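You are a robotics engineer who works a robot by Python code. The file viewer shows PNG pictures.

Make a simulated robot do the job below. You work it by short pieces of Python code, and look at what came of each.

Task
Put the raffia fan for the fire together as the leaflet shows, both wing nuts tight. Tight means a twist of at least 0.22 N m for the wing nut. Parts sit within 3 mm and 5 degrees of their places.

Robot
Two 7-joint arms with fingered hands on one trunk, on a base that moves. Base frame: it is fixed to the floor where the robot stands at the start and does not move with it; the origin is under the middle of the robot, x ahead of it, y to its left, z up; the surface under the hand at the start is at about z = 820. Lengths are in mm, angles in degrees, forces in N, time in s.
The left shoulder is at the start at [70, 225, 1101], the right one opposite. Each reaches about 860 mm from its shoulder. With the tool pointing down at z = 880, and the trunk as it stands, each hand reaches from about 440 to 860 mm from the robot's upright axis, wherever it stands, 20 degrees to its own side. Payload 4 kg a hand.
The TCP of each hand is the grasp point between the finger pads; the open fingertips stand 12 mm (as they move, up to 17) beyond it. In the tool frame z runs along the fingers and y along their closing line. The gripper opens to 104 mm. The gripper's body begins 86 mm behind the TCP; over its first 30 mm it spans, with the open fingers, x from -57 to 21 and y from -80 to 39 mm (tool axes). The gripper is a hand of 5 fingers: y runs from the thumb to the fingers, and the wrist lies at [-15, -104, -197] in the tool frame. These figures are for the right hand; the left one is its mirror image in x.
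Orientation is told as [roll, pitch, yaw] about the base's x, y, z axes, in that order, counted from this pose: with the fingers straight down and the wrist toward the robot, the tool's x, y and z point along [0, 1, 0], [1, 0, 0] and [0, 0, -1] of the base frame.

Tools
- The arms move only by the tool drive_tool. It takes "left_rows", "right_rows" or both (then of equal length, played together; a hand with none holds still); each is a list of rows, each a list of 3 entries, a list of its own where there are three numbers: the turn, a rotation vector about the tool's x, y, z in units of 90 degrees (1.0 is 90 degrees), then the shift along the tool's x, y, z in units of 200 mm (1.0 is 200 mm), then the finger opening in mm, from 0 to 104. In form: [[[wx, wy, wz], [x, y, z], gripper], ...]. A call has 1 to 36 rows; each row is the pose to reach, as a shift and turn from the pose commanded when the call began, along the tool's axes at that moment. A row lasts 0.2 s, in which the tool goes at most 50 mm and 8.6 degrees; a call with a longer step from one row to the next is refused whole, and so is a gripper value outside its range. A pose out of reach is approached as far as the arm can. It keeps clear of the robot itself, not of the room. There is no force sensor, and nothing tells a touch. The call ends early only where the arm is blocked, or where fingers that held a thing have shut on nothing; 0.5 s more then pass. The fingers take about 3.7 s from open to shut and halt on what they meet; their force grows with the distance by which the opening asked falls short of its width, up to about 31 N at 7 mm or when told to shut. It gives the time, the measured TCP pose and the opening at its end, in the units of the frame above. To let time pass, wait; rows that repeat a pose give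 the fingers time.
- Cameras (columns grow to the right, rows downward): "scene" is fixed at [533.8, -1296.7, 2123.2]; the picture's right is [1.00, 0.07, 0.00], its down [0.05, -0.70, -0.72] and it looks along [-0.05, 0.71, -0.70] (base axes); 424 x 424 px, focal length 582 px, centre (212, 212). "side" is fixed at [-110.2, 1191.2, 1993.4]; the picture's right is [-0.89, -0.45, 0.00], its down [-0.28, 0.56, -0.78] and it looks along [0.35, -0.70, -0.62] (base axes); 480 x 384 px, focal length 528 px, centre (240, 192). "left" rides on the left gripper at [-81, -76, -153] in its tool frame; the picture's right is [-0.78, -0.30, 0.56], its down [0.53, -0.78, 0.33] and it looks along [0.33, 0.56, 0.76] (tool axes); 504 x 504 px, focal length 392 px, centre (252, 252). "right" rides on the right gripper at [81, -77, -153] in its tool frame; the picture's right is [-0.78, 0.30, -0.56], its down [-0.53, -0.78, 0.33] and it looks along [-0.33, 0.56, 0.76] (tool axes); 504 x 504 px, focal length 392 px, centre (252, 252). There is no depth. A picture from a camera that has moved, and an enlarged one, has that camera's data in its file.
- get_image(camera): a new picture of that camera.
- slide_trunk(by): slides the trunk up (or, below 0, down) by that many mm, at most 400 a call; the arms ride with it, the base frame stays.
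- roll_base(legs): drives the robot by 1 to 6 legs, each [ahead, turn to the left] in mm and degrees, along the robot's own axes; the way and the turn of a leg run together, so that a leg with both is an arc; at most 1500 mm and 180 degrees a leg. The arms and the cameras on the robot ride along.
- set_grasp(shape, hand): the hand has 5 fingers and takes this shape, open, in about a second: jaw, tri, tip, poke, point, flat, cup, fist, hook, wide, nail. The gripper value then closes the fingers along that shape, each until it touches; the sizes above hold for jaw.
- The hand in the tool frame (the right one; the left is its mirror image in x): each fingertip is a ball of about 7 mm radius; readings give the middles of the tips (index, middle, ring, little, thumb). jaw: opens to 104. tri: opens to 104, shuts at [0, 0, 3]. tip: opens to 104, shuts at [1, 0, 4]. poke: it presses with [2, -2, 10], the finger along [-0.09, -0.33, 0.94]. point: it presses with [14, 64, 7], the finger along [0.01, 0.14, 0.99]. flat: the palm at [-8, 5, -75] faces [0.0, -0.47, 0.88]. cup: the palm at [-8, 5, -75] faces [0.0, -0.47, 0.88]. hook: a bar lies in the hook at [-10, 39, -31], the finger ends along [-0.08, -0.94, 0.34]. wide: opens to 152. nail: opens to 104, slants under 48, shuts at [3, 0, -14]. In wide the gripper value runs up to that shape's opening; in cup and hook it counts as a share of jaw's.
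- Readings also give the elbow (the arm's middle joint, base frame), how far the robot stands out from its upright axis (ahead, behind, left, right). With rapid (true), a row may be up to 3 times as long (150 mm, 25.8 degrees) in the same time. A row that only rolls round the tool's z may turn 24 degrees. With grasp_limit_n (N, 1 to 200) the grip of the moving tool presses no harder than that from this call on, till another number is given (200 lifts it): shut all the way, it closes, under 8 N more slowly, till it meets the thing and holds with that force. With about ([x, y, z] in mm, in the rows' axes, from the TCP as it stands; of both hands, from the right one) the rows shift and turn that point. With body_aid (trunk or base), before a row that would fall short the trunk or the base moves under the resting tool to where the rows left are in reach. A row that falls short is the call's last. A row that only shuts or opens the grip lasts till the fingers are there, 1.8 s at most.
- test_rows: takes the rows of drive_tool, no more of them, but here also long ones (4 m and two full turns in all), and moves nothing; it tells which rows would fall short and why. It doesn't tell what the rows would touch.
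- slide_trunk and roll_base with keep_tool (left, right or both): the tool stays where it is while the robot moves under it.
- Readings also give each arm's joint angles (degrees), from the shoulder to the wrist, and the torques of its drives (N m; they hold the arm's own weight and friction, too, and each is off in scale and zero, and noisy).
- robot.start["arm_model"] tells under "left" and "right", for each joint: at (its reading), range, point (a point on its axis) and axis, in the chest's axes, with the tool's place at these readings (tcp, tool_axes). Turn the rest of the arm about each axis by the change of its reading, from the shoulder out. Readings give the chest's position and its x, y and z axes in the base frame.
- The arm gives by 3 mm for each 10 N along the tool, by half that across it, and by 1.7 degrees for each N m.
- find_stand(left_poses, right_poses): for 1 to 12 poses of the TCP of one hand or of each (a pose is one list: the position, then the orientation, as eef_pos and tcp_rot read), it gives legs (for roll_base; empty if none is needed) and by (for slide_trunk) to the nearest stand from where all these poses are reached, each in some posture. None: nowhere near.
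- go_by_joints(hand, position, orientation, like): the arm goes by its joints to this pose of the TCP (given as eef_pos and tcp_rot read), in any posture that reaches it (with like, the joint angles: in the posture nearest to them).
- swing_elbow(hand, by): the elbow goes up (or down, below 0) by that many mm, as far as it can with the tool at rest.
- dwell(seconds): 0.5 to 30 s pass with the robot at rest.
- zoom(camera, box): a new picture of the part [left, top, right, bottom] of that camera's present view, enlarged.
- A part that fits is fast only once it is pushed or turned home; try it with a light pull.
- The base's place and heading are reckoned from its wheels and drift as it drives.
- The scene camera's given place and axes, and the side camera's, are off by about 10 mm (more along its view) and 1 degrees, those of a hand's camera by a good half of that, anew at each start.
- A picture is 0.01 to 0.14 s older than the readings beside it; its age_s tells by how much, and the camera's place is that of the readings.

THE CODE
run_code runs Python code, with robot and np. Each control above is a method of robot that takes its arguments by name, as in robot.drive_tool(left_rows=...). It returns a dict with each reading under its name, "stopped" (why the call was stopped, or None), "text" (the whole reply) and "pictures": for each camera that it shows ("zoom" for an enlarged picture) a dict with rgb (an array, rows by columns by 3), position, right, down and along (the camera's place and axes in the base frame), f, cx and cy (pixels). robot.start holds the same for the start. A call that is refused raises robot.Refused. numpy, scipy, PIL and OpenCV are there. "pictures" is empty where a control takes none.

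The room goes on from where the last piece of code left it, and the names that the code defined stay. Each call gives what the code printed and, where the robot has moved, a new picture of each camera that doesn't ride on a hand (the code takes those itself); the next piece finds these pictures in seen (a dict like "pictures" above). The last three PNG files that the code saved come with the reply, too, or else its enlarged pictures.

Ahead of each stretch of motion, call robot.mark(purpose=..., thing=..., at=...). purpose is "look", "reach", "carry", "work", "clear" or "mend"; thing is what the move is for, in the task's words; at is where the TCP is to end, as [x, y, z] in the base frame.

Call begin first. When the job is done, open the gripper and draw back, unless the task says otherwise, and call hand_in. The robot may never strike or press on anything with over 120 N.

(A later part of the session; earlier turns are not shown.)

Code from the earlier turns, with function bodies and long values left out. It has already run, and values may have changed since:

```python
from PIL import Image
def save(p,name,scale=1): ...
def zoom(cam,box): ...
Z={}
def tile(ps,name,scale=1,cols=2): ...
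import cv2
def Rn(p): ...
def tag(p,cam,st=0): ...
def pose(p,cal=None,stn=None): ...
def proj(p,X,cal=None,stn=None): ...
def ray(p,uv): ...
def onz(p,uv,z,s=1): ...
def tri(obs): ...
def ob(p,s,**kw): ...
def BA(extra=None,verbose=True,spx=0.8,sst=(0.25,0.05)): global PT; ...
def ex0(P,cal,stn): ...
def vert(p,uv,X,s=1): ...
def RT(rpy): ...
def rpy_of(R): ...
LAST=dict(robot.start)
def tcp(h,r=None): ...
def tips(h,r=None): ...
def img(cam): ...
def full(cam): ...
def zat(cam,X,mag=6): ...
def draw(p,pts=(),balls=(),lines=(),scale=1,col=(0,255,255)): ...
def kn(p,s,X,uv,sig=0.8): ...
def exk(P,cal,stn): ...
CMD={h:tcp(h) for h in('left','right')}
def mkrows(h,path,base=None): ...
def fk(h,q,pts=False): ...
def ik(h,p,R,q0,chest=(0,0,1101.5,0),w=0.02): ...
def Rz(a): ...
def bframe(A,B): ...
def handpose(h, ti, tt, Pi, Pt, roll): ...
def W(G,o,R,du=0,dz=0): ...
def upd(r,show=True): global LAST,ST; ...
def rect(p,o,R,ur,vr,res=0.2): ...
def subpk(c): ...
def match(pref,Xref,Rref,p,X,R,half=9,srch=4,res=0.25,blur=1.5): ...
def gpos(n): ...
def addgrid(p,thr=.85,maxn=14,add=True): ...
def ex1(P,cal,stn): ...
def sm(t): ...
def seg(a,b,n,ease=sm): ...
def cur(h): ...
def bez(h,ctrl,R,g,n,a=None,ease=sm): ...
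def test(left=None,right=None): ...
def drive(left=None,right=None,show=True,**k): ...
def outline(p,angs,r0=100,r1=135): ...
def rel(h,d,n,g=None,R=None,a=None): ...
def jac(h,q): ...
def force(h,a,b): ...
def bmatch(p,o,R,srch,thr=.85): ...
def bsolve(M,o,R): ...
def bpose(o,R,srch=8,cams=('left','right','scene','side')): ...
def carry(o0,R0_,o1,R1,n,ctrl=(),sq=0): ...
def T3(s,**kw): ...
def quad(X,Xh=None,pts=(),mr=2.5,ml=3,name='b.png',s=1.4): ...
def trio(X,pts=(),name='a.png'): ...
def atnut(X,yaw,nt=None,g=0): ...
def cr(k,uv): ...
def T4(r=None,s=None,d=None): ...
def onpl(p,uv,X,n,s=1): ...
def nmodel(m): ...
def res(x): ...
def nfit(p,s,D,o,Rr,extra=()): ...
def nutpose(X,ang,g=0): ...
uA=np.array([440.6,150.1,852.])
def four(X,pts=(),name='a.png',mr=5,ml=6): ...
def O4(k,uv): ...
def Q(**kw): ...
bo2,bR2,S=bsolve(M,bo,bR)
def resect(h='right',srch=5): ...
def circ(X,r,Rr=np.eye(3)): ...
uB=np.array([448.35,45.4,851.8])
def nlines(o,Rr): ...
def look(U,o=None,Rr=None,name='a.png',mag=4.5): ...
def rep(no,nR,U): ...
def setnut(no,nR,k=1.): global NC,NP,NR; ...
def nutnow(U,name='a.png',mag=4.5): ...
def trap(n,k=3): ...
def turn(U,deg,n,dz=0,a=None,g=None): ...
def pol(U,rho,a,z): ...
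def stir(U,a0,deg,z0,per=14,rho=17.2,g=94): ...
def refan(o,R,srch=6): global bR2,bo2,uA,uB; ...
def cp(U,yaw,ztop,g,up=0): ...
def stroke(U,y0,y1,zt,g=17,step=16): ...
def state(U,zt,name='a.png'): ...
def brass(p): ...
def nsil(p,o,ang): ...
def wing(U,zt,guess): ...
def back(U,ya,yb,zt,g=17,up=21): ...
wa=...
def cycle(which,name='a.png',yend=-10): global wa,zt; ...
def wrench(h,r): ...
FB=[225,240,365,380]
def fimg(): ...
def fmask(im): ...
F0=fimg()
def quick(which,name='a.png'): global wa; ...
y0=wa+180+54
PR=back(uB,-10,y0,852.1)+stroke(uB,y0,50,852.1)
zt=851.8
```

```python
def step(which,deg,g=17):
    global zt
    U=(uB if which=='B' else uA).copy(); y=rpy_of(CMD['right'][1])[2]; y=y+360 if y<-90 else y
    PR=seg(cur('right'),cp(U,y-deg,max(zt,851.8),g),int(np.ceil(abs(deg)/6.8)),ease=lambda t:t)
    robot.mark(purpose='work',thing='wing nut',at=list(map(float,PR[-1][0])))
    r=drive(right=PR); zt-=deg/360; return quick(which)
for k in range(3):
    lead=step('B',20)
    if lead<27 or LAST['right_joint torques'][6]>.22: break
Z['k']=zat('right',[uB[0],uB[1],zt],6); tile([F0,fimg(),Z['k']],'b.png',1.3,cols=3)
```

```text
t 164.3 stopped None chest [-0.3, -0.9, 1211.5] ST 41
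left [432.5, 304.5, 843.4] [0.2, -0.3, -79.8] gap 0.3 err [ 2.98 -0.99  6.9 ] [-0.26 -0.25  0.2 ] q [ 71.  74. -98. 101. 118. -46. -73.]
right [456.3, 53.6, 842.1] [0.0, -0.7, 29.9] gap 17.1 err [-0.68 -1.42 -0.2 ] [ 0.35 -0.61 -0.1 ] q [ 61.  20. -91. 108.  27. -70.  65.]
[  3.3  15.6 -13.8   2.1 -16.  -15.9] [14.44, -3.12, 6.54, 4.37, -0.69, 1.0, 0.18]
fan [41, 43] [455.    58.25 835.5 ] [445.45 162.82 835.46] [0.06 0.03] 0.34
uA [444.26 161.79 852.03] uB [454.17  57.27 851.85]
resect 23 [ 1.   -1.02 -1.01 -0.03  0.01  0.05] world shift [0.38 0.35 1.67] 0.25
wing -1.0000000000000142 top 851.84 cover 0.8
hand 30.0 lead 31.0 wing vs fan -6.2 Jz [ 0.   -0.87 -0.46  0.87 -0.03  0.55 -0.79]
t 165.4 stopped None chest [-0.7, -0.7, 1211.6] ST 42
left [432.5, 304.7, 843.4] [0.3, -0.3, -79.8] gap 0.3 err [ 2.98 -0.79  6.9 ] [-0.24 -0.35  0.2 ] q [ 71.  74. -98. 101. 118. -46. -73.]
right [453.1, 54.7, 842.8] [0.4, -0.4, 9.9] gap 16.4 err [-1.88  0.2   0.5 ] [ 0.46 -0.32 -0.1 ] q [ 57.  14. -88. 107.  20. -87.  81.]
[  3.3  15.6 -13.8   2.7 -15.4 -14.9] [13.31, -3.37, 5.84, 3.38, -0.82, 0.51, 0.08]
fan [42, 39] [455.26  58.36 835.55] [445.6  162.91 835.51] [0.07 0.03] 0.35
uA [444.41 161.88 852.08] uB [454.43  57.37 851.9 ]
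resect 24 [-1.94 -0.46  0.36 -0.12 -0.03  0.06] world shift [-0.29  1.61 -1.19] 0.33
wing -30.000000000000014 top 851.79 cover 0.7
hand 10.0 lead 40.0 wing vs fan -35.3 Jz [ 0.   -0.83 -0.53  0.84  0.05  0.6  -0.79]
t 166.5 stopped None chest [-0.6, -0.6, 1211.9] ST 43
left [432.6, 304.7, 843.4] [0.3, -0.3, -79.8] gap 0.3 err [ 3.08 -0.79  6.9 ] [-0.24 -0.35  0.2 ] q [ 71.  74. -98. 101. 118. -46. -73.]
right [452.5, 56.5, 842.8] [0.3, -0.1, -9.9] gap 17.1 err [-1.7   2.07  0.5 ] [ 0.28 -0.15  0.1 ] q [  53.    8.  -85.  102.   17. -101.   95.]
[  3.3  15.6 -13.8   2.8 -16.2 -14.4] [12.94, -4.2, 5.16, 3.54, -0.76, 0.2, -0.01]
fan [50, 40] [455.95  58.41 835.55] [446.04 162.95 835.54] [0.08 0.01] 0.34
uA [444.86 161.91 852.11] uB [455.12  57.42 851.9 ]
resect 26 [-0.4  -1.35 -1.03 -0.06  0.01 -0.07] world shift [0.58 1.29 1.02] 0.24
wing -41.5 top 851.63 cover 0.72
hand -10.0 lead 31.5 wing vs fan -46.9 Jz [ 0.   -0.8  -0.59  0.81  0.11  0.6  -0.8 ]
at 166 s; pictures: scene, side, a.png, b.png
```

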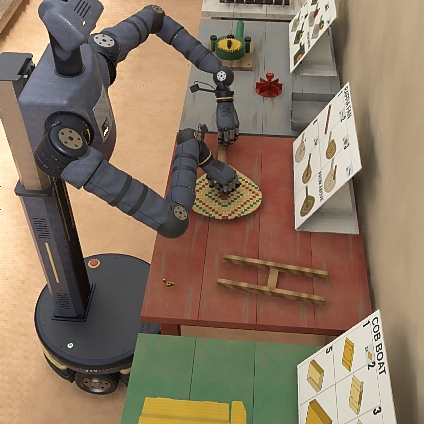

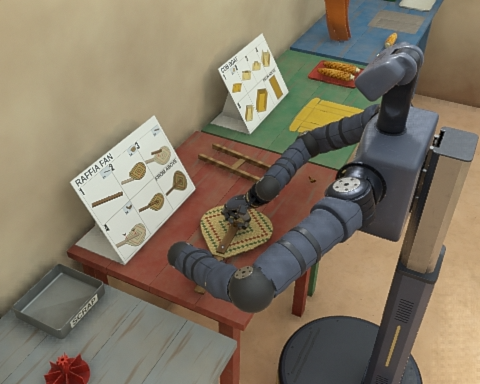

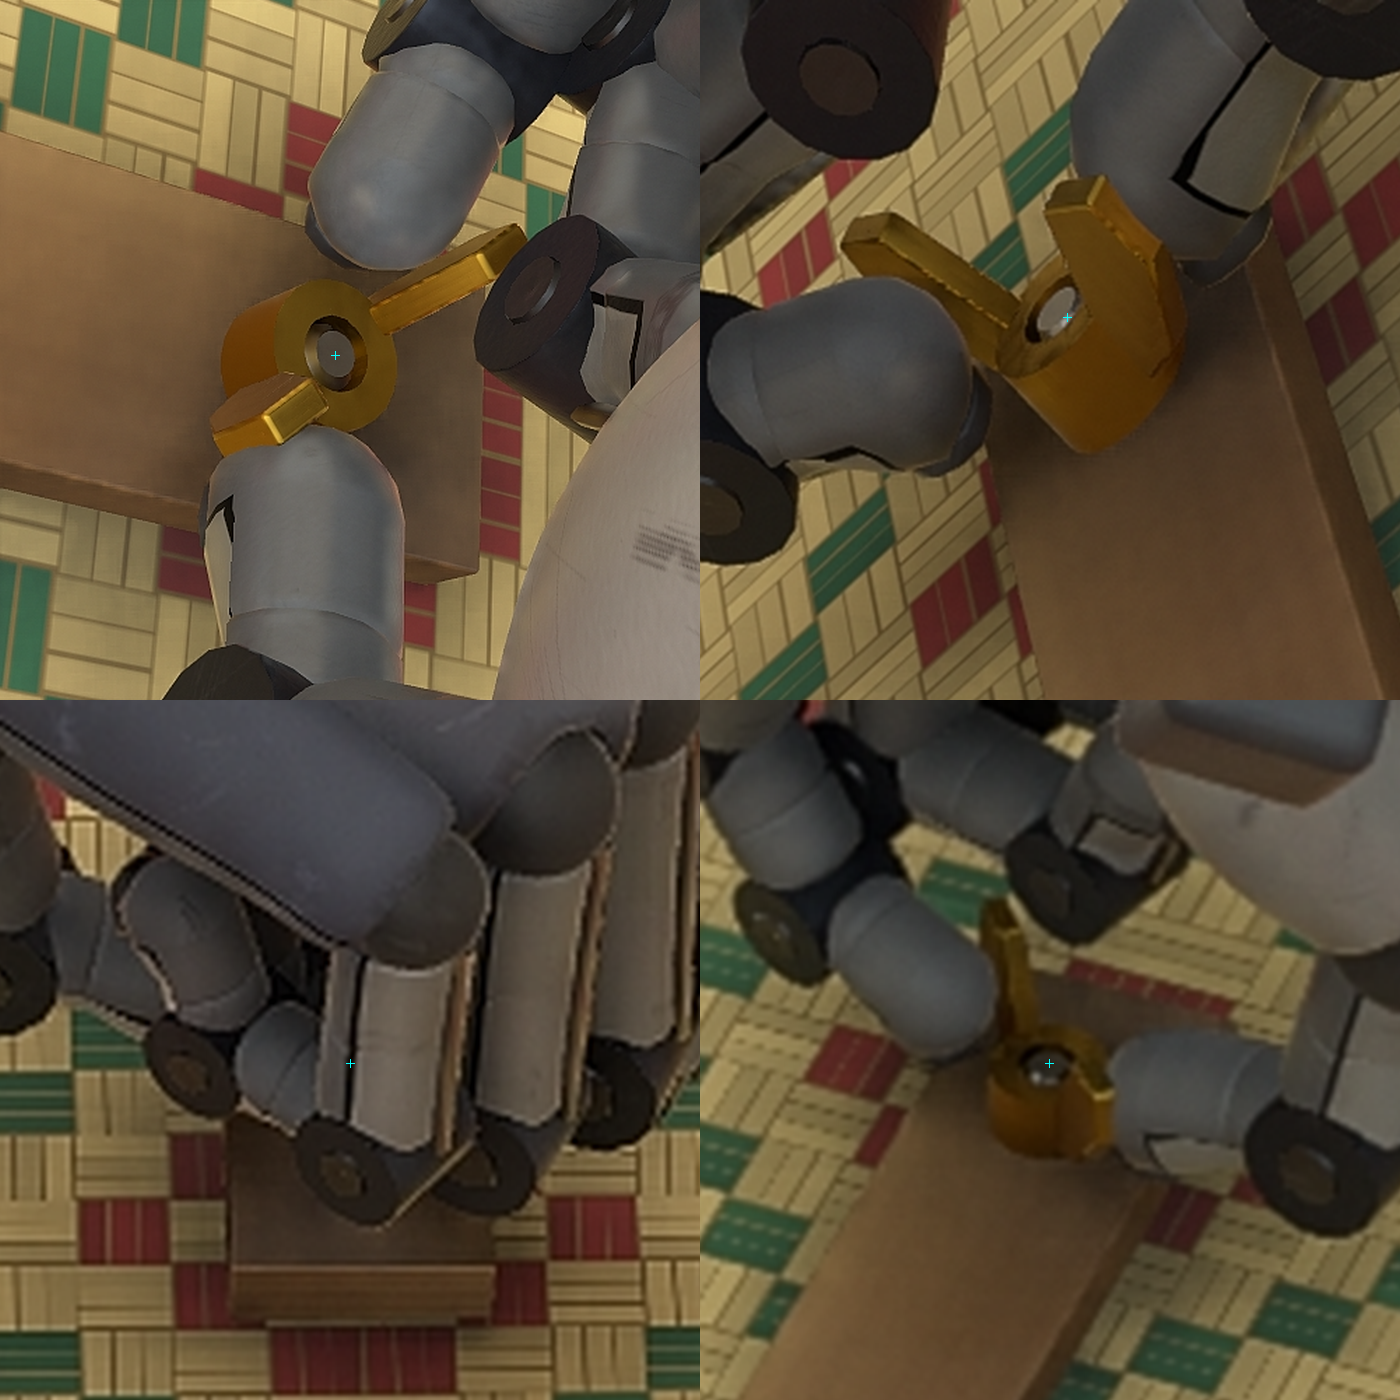

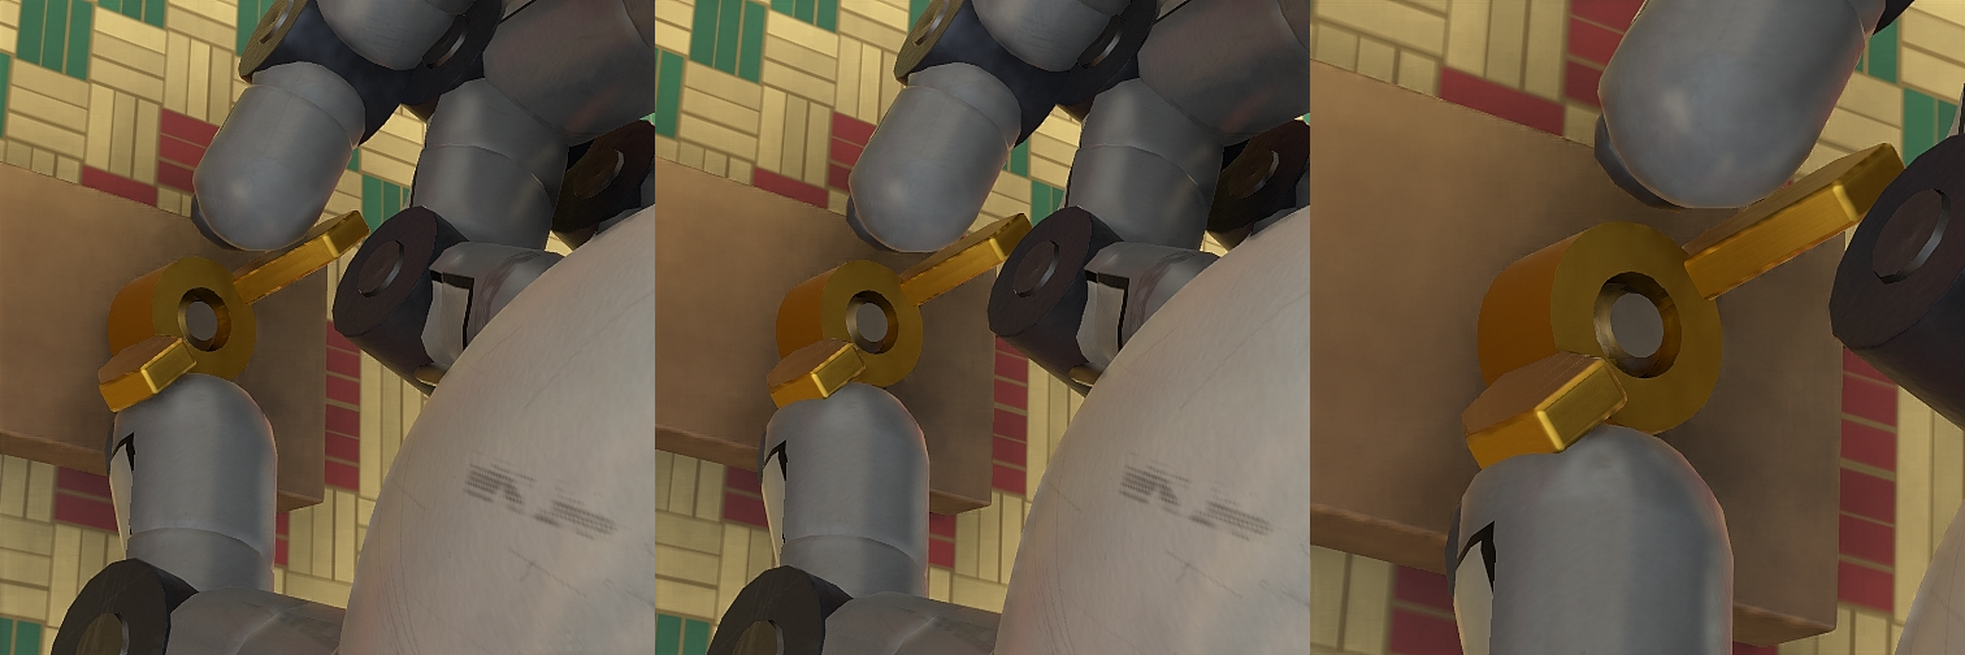

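```python
OFF=np.array([.2,0,0]); zt=851.7
y0=wa+180+54; PR=back(uB,-10,y0,851.8)+stroke(uB,y0,152,851.8,step=10)
robot.mark(purpose='work',thing='wing nut',at=list(map(float,PR[-1][0])))
r=drive(right=PR); lead=quick('B')
for k in range(3):
    if lead<27 or LAST['right_joint torques'][6]>.25: break
    lead=step('B',20)
Z['k']=zat('right',[uB[0],uB[1],zt],6); tile([F0,fimg(),Z['k']],'b.png',1.3,cols=3)
```

```text
t 171.6 stopped None chest [-0.4, -0.6, 1211.8] ST 44
left [432.7, 304.6, 843.4] [0.2, -0.4, -79.8] gap 0.4 err [ 3.18 -0.89  6.9 ] [-0.36 -0.27  0.2 ] q [ 71.  74. -98. 101. 118. -46. -73.]
right [454.5, 61.3, 841.4] [-0.2, 0.2, 151.8] gap 17.1 err [-1.39  0.99 -0.8 ] [ 0.08 -0.27 -0.2 ] q [ 71.   4. -92.  61. 112. -82. -99.]
[  3.3  15.6 -13.8   2.4 -16.6 -15. ] [15.86, -1.48, 5.3, 2.19, 0.74, -0.19, 0.05]
fan [34, 42] [455.92  58.31 835.49] [446.04 162.85 835.43] [0.04 0.03] 0.36
uA [444.84 161.81 852.  ] uB [455.08  57.33 851.84]
resect 36 [2.73 1.23 0.2  0.02 0.03 0.13] world shift [1.36 2.49 0.98] 0.32
wing 123.0 top 851.6 cover 0.8
hand 152.0 lead 29.0 wing vs fan 117.6 Jz [ 0.   -0.95 -0.32  0.95 -0.19 -0.6  -0.8 ]
t 172.5 stopped None chest [-0.5, -0.7, 1212.0] ST 45
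left [432.5, 304.6, 843.5] [0.2, -0.3, -79.9] gap 0.3 err [ 2.98 -0.89  7.  ] [-0.26 -0.25  0.1 ] q [ 71.  74. -98. 101. 118. -46. -73.]
right [455.3, 58.5, 842.5] [-0.2, 0.3, 132.1] gap 17.2 err [-1.48 -1.21  0.2 ] [-0.09 -0.35  0.1 ] q [ 70.  11. -91.  72. 110. -69. -80.]
[  2.6  16.5 -13.1   2.6 -15.7 -14.8] [16.15, -1.07, 6.3, 2.34, 0.66, -0.02, 0.07]
fan [27, 44] [454.9   58.1  835.49] [445.4  162.67 835.42] [0.04 0.04] 0.36
uA [444.2  161.65 851.99] uB [454.06  57.12 851.84]
resect 37 [ 3.09  0.84  0.67  0.01 -0.02 -0.01] world shift [1.86 2.52 0.94] 0.34
wing 100.49999999999997 top 851.64 cover 0.76
hand 132.0 lead 31.5 wing vs fan 95.3 Jz [ 0.   -0.94 -0.33  0.94 -0.18 -0.59 -0.8 ]
t 173.5 stopped None chest [-0.4, -0.7, 1211.9] ST 46
left [432.4, 304.6, 843.4] [0.2, -0.3, -79.9] gap 0.3 err [ 2.88 -0.89  6.9 ] [-0.26 -0.25  0.1 ] q [ 71.  74. -98. 101. 118. -46. -73.]
right [455.8, 59.6, 842.3] [-0.3, -0.2, 111.9] gap 16.4 err [-0.66  0.89  0.  ] [ 0.3 -0.2 -0.1] q [ 71.  18. -93.  82. 104. -55. -58.]
[  2.6  16.5 -13.1   2.9 -17.7 -15.3] [15.61, -0.79, 6.89, 2.67, 0.7, 0.36, 0.02]
fan [26, 46] [453.43  57.97 835.5 ] [444.5  162.59 835.48] [0.06 0.02] 0.38
uA [443.3  161.56 852.04] uB [452.59  56.99 851.85]
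resect 33 [ 1.7   0.81 -0.35 -0.03  0.04  0.06] world shift [1.63 0.31 0.96] 0.23
wing 80.49999999999997 top 851.79 cover 0.77
hand 112.0 lead 31.5 wing vs fan 75.6 Jz [ 0.   -0.94 -0.32  0.94 -0.19 -0.51 -0.8 ]
t 174.5 stopped None chest [-0.2, -1.8, 1211.2] ST 47
left [432.3, 304.6, 843.5] [0.2, -0.3, -79.9] gap 0.3 err [ 2.78 -0.89  7.  ] [-0.26 -0.25  0.1 ] q [ 71.  73. -98. 101. 118. -46. -73.]
right [455.1, 59.0, 841.8] [-0.2, 0.0, 92.1] gap 17.4 err [-0.27  1.41 -0.5 ] [ 0.01 -0.2   0.1 ] q [ 73.  22. -98.  92.  89. -42. -27.]
[  3.7  16.1 -14.4   1.6 -17.1 -14.4] [14.83, -2.17, 6.05, 3.05, 0.5, 0.7, 0.08]
fan [29, 45] [452.48  57.93 835.43] [443.91 162.58 835.39] [0.02 0.02] 0.36
uA [442.69 161.56 851.95] uB [451.63  56.95 851.78]
resect 28 [ 1.45  0.18 -0.34 -0.04  0.01  0.1 ] world shift [1.1  0.14 1.02] 0.2
wing 62.49999999999997 top 851.63 cover 0.78
hand 92.0 lead 29.5 wing vs fan 57.8 Jz [ 0.   -0.95 -0.28  0.93 -0.23 -0.27 -0.8 ]
at 174 s; pictures: scene, side, a.png, b.png
```

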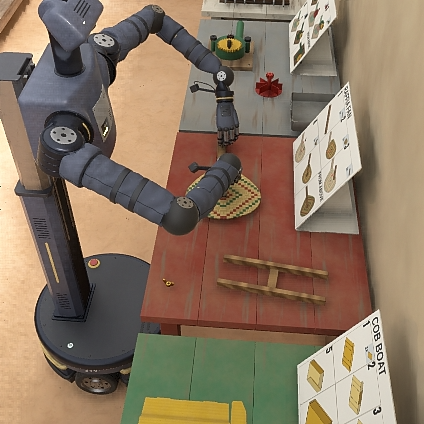

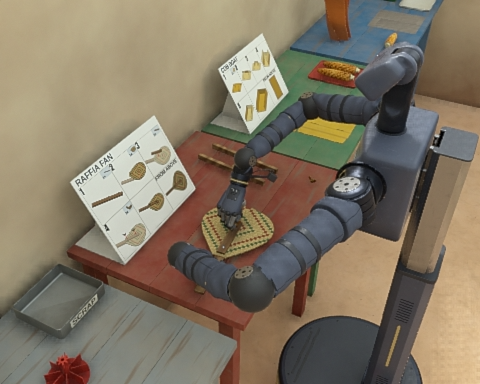

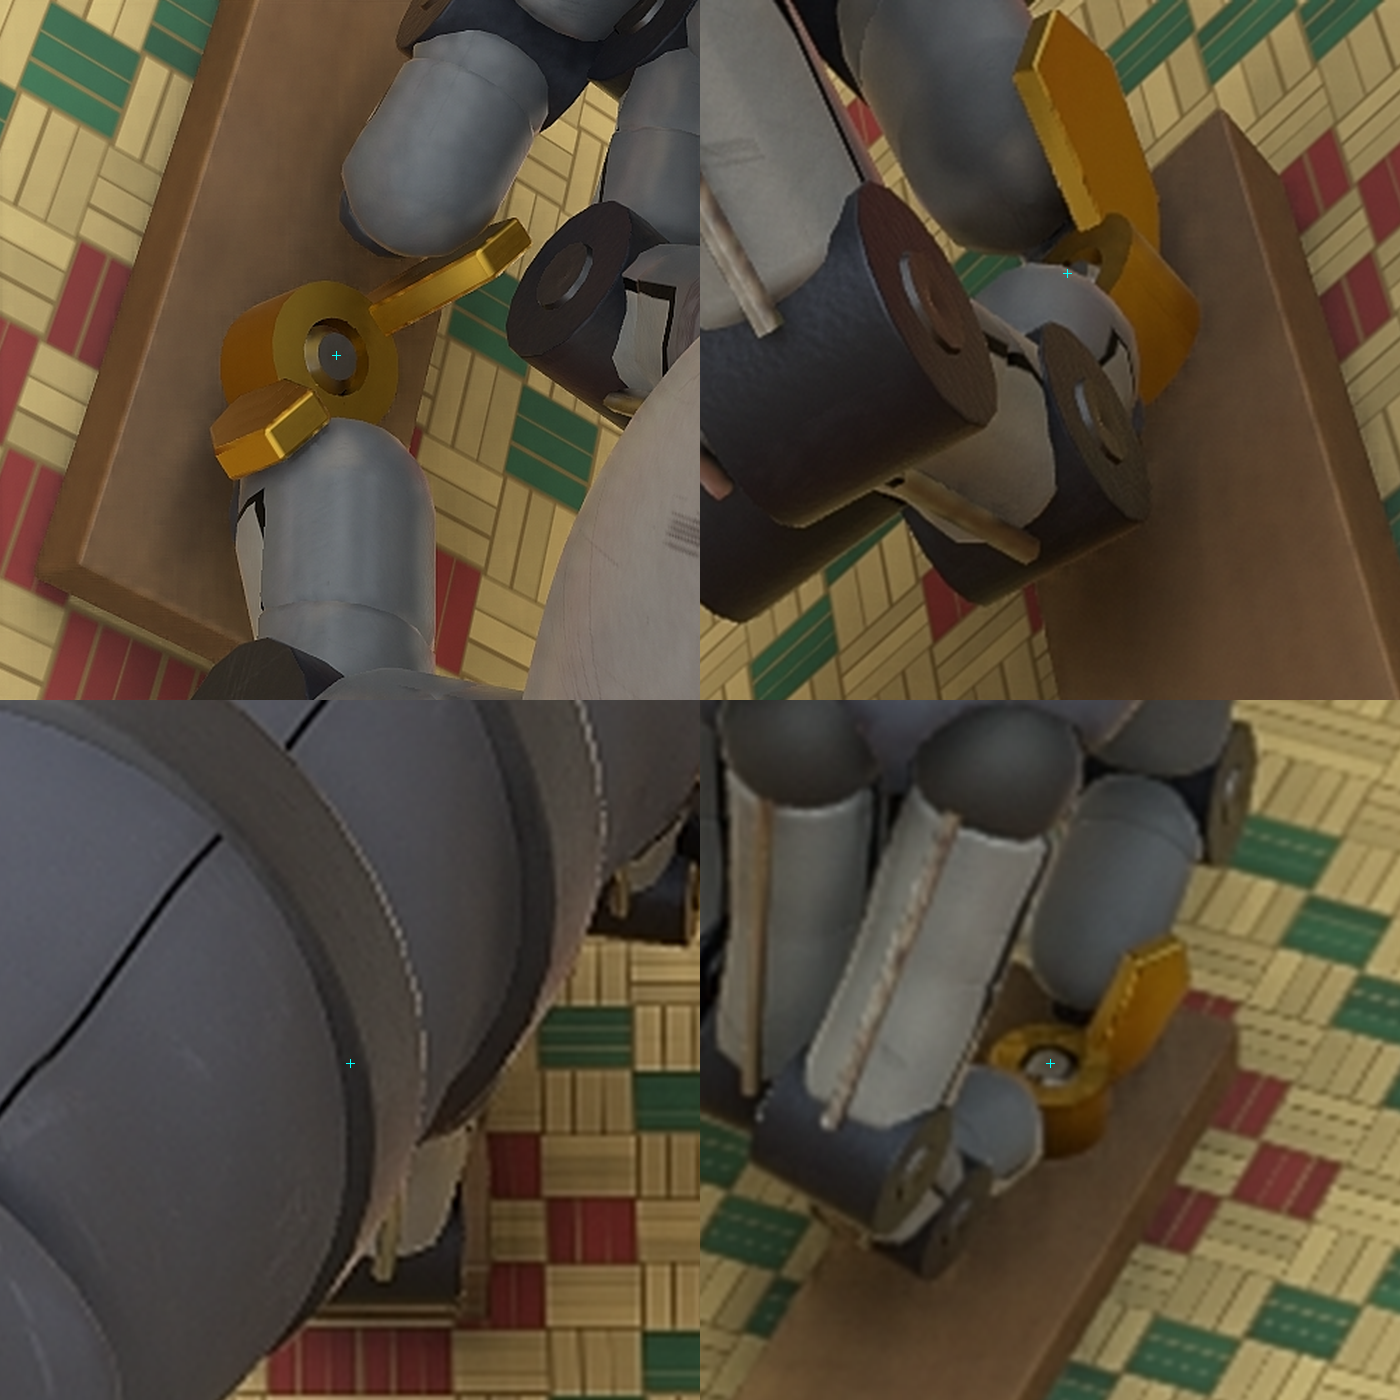

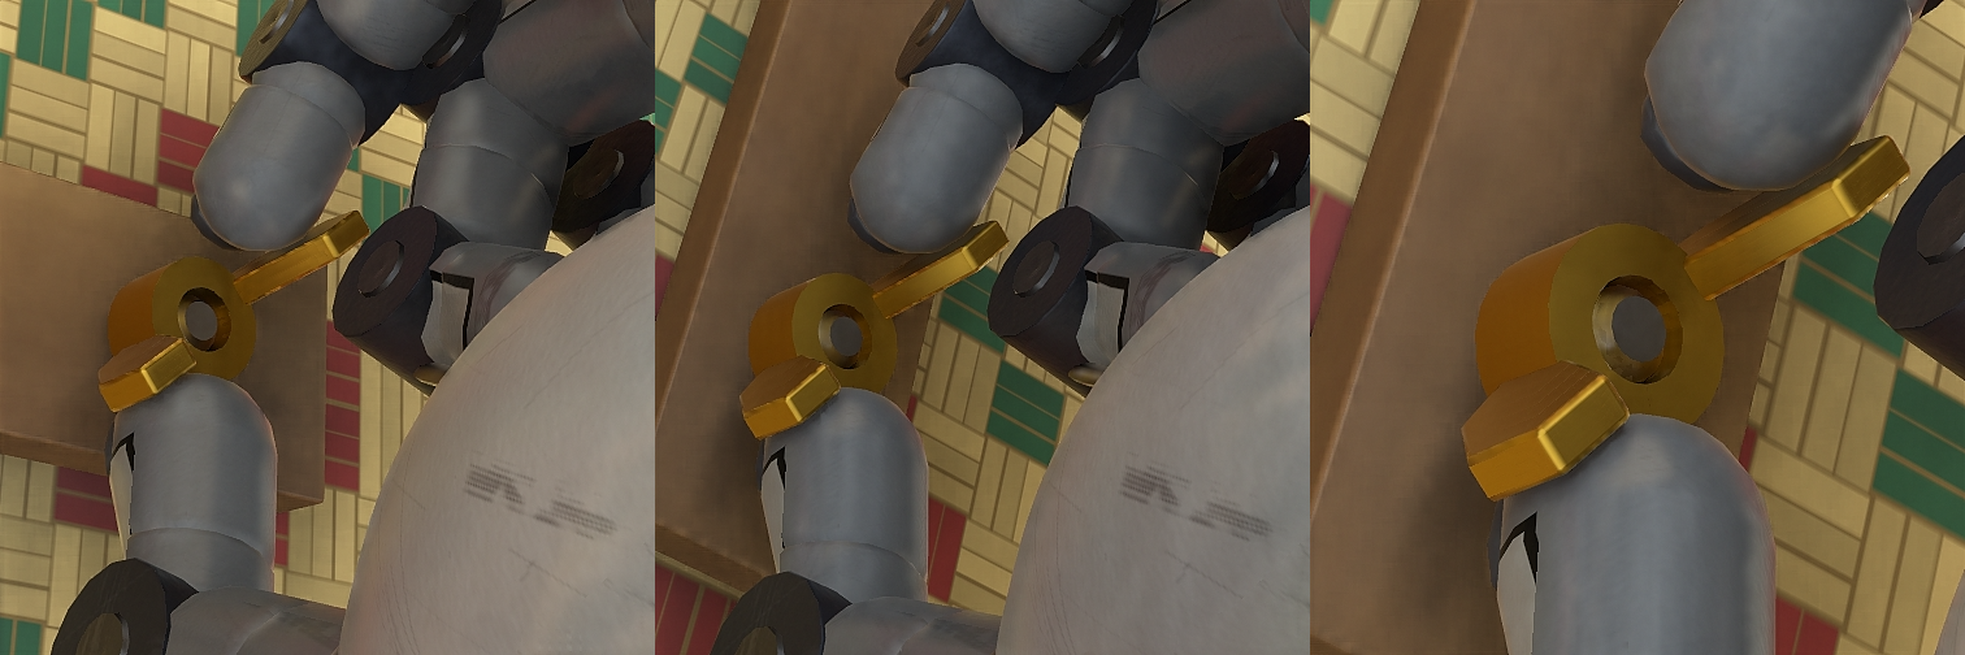

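```python
for k in range(3):
    lead=step('B',17)
    if lead<26.5 or LAST['right_joint torques'][6]>.25: break
Z['k']=zat('right',[uB[0],uB[1],zt],6); tile([F0,fimg(),Z['k']],'b.png',1.3,cols=3)
```

```text
t 175.5 stopped None chest [0.2, 0.4, 1211.6] ST 48
left [430.8, 304.7, 841.9] [0.2, -0.3, -79.9] gap 0.3 err [ 1.28 -0.79  5.4 ] [-0.26 -0.25  0.1 ] q [ 71.  74. -98. 101. 118. -46. -73.]
right [455.0, 55.9, 841.6] [-0.2, -0.6, 75.2] gap 16.9 err [ 0.55 -0.76 -0.7 ] [ 0.53 -0.35  0.2 ] q [  73.   24. -100.   99.   68.  -39.    6.]
[  2.5  15.8 -13.    3.1 -16.7 -15.2] [14.83, -1.87, 7.11, 2.25, -0.06, 0.87, 0.05]
fan [31, 43] [451.25  57.83 835.45] [443.18 162.52 835.42] [0.06 0.02] 0.36
uA [441.98 161.51 851.99] uB [450.41  56.86 851.8 ]
resect 26 [ 0.77  0.35  0.46  0.01 -0.04  0.03] world shift [ 0.96 -0.04 -0.03] 0.16
wing 44.499999999999986 top 851.69 cover 0.77
hand 75.0 lead 30.5 wing vs fan 40.1 Jz [ 0.   -0.96 -0.26  0.92 -0.24  0.07 -0.79]
t 176.5 stopped None chest [0.3, 0.5, 1211.6] ST 49
left [430.7, 304.7, 841.9] [0.2, -0.3, -79.9] gap 0.3 err [ 1.18 -0.79  5.4 ] [-0.26 -0.25  0.1 ] q [ 71.  74. -98. 101. 118. -46. -73.]
right [452.2, 55.0, 841.5] [-0.2, -0.3, 57.9] gap 17.2 err [-0.82 -0.69 -0.8 ] [ 0.15 -0.33 -0.1 ] q [ 68.  24. -96. 104.  46. -48.  34.]
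[  2.5  15.8 -13.    2.2 -17.3 -15.8] [13.99, -1.99, 7.13, 3.61, -0.2, 1.18, 0.14]
fan [32, 42] [449.39  57.9  835.42] [442.05 162.64 835.37] [0.05 0.03] 0.35
uA [440.83 161.64 851.94] uB [448.54  56.93 851.77]
resect 25 [ 0.06 -0.78 -0.08 -0.01 -0.05  0.03] world shift [-0.03  0.7   0.36] 0.16
wing 29.499999999999993 top 851.64 cover 0.8
hand 58.0 lead 28.5 wing vs fan 25.5 Jz [ 0.   -0.93 -0.34  0.91 -0.16  0.35 -0.8 ]
t 177.5 stopped None chest [0.2, 0.4, 1211.7] ST 50
left [430.6, 304.8, 841.9] [0.2, -0.3, -79.9] gap 0.3 err [ 1.08 -0.69  5.4 ] [-0.26 -0.25  0.1 ] q [ 71.  74. -98. 101. 118. -46. -73.]
right [451.5, 54.6, 841.1] [-0.1, -0.5, 41.0] gap 17.8 err [ 0.82 -0.4  -1.2 ] [ 0.25 -0.44 -0.  ] q [ 64.  22. -93. 108.  32. -61.  56.]
[  3.   16.3 -14.1   2.2 -17.3 -15.8] [13.62, -2.79, 6.32, 3.33, -0.5, 0.9, 0.15]
fan [34, 41] [447.57  57.92 835.42] [440.96 162.71 835.39] [0.06 0.02] 0.37
uA [439.74 161.71 851.96] uB [446.71  56.96 851.77]
resect 22 [ 0.07 -0.85 -0.55 -0.05  0.02  0.09] world shift [-0.11  0.68  0.74] 0.17
wing 14.0 top 851.49 cover 0.82
hand 41.0 lead 27.0 wing vs fan 10.4 Jz [ 0.   -0.9  -0.41  0.88 -0.08  0.5  -0.79]
at 177 s; pictures: scene, side, a.png, b.png
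```

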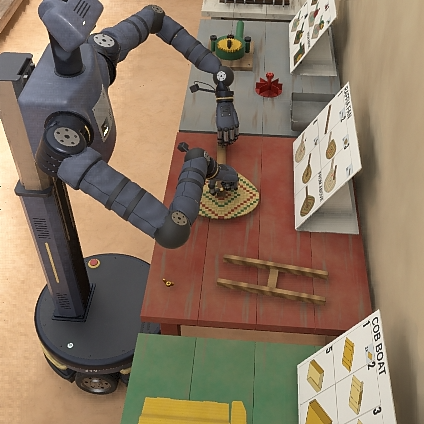

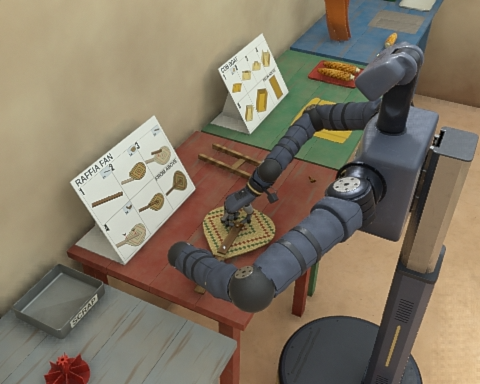

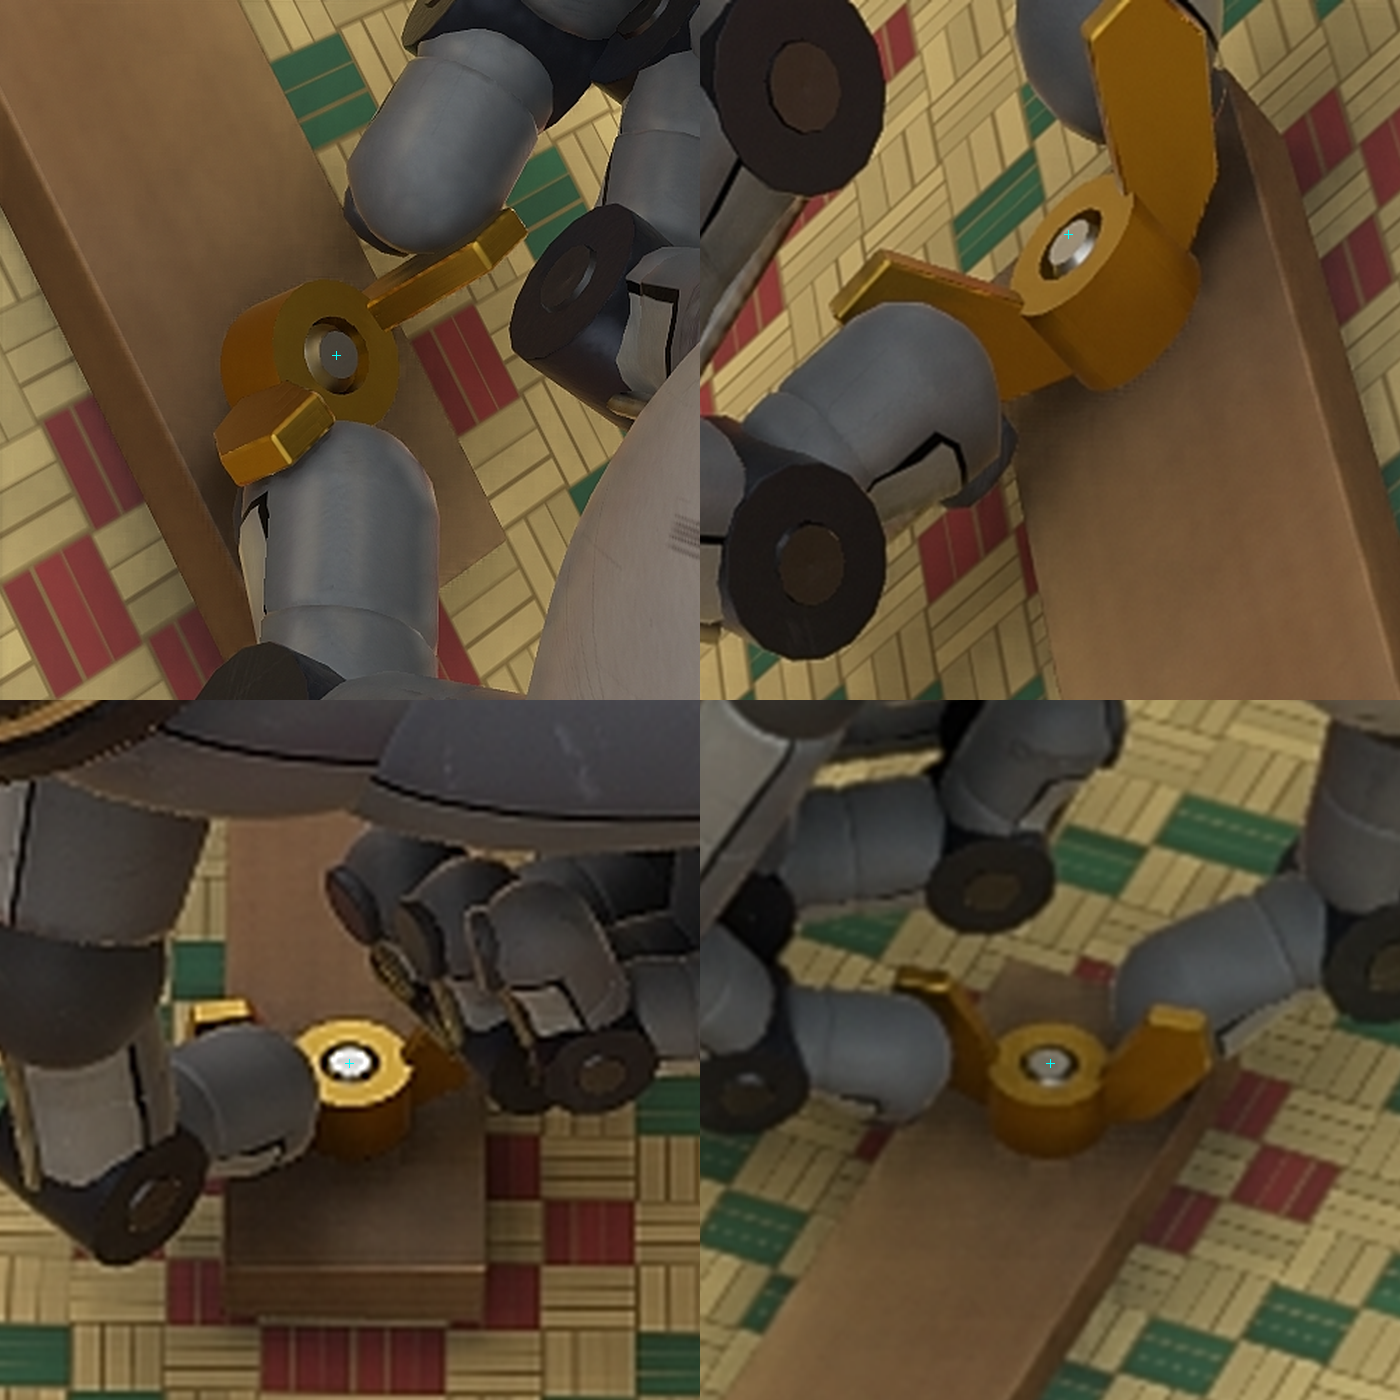

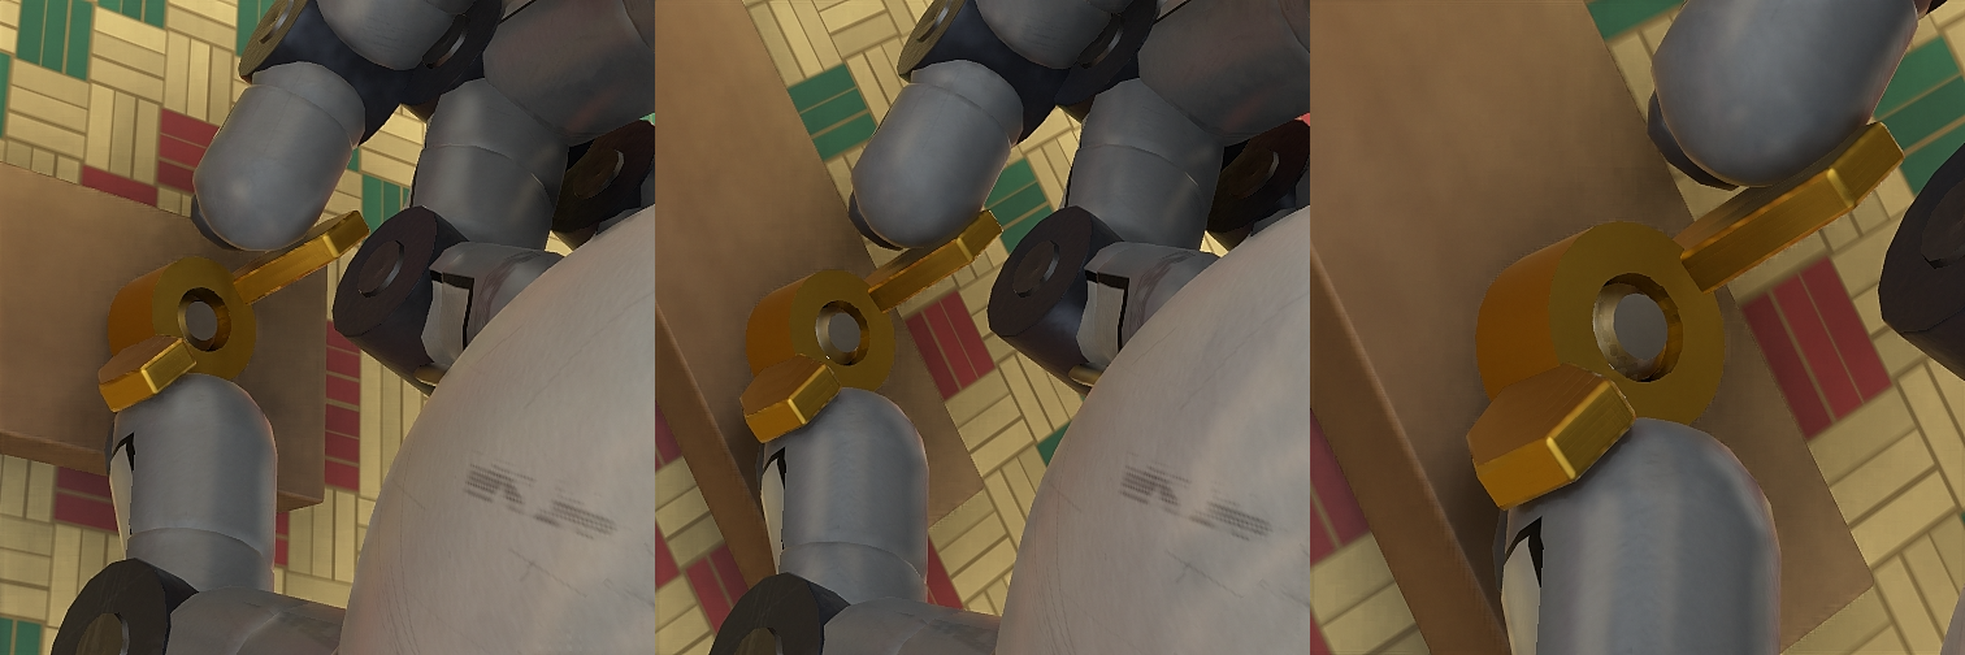

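```python
def step(which,deg,g=17,U=None):
    global zt
    U=AX if U is None else U; y=rpy_of(CMD['right'][1])[2]; y=y+360 if y<-90 else y
    PR=seg(cur('right'),cp(U,y-deg,max(zt,851.8),g),int(np.ceil(abs(deg)/6.8)),ease=lambda t:t)
    robot.mark(purpose='work',thing='wing nut',at=list(map(float,PR[-1][0])))
    r=drive(right=PR); zt=max(851.4,zt-deg/360); return quick(which)
AX=np.array([448.,56.9,851.8])
for k in range(3):
    lead=step('B',17)
    if lead<23 or LAST['right_joint torques'][6]>.3: break
Z['k']=zat('right',[uB[0],uB[1],zt],6); tile([F0,fimg(),Z['k']],'b.png',1.3,cols=3)
```

```text
t 178.6 stopped None chest [0.5, 0.5, 1211.6] ST 51
left [431.1, 304.9, 841.8] [0.2, -0.3, -79.9] gap 0.3 err [ 1.58 -0.59  5.3 ] [-0.26 -0.25  0.1 ] q [ 71.  74. -98. 101. 118. -46. -73.]
right [449.0, 53.2, 841.9] [0.2, -0.2, 24.0] gap 18.1 err [-0.48 -1.16 -0.4 ] [ 0.26 -0.1   0.  ] q [ 59.  19. -90. 109.  24. -76.  71.]
[  3.   16.3 -14.1   1.4 -17.1 -15.4] [13.49, -3.41, 6.59, 4.26, -0.87, 0.84, 0.2]
fan [42, 40] [446.78  57.96 835.49] [440.47 162.77 835.5 ] [0.08 0.  ] 0.36
uA [439.25 161.77 852.07] uB [445.93  56.99 851.84]
resect 24 [ 0.26 -0.28 -0.73 -0.02 -0.02  0.02] world shift [-0.18  0.13  0.79] 0.16
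wing -1.0 top 851.3 cover 0.81
hand 24.0 lead 25.0 wing vs fan -4.4 Jz [ 0.   -0.86 -0.48  0.86 -0.    0.57 -0.8 ]
t 179.7 stopped None chest [0.4, 0.3, 1211.5] ST 52
left [431.1, 305.1, 841.8] [0.3, -0.2, -79.9] gap 0.3 err [ 1.58 -0.39  5.3 ] [-0.14 -0.33  0.1 ] q [ 71.  74. -98. 101. 118. -46. -73.]
right [447.6, 52.4, 842.1] [0.2, -0.4, 7.2] gap 17.4 err [-1.06 -1.58 -0.2 ] [ 0.25 -0.37  0.2 ] q [ 57.  14. -89. 108.  20. -89.  84.]
[  2.4  16.6 -12.7   2.3 -17.1 -15.1] [13.72, -4.88, 6.74, 3.98, -0.9, 1.19, 0.27]
fan [39, 41] [446.89  58.31 835.43] [440.6  163.12 835.41] [0.09 0.01] 0.36
uA [439.38 162.12 851.98] uB [446.04  57.35 851.78]
resect 24 [ 0.85 -0.33 -0.63 -0.04  0.01  0.02] world shift [ 0.19 -0.25  1.06] 0.21
wing -18.0 top 851.3 cover 0.8
hand 7.0 lead 25.0 wing vs fan -21.4 Jz [ 0.   -0.84 -0.53  0.84  0.05  0.6  -0.8 ]
t 180.7 stopped None chest [0.5, 0.4, 1211.9] ST 53
left [431.6, 305.4, 842.3] [0.3, -0.2, -79.9] gap 0.3 err [ 2.08 -0.09  5.8 ] [-0.14 -0.33  0.1 ] q [ 71.  74. -98. 101. 118. -46. -73.]
right [446.2, 52.4, 841.6] [0.2, -0.2, -9.7] gap 16.9 err [-1.57 -1.46 -0.7 ] [ 0.16 -0.23  0.3 ] q [  54.    8.  -87.  104.   18. -102.   96.]
[  2.4  16.6 -12.7   0.9 -16.4 -15. ] [13.04, -5.35, 6.34, 4.48, -0.88, 1.19, 0.32]
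fan [42, 42] [447.18  58.61 835.41] [440.82 163.41 835.4 ] [0.06 0.01] 0.35
uA [439.59 162.41 851.97] uB [446.31  57.64 851.76]
resect 28 [ 0.18 -1.48 -1.25 -0.09  0.08  0.1 ] world shift [0.67 0.96 1.55] 0.44
wing -33.5 top 851.2 cover 0.8
hand -10.0 lead 23.5 wing vs fan -37.0 Jz [ 0.   -0.81 -0.58  0.81  0.1   0.6  -0.8 ]
at 181 s; pictures: scene, side, a.png, b.png
```

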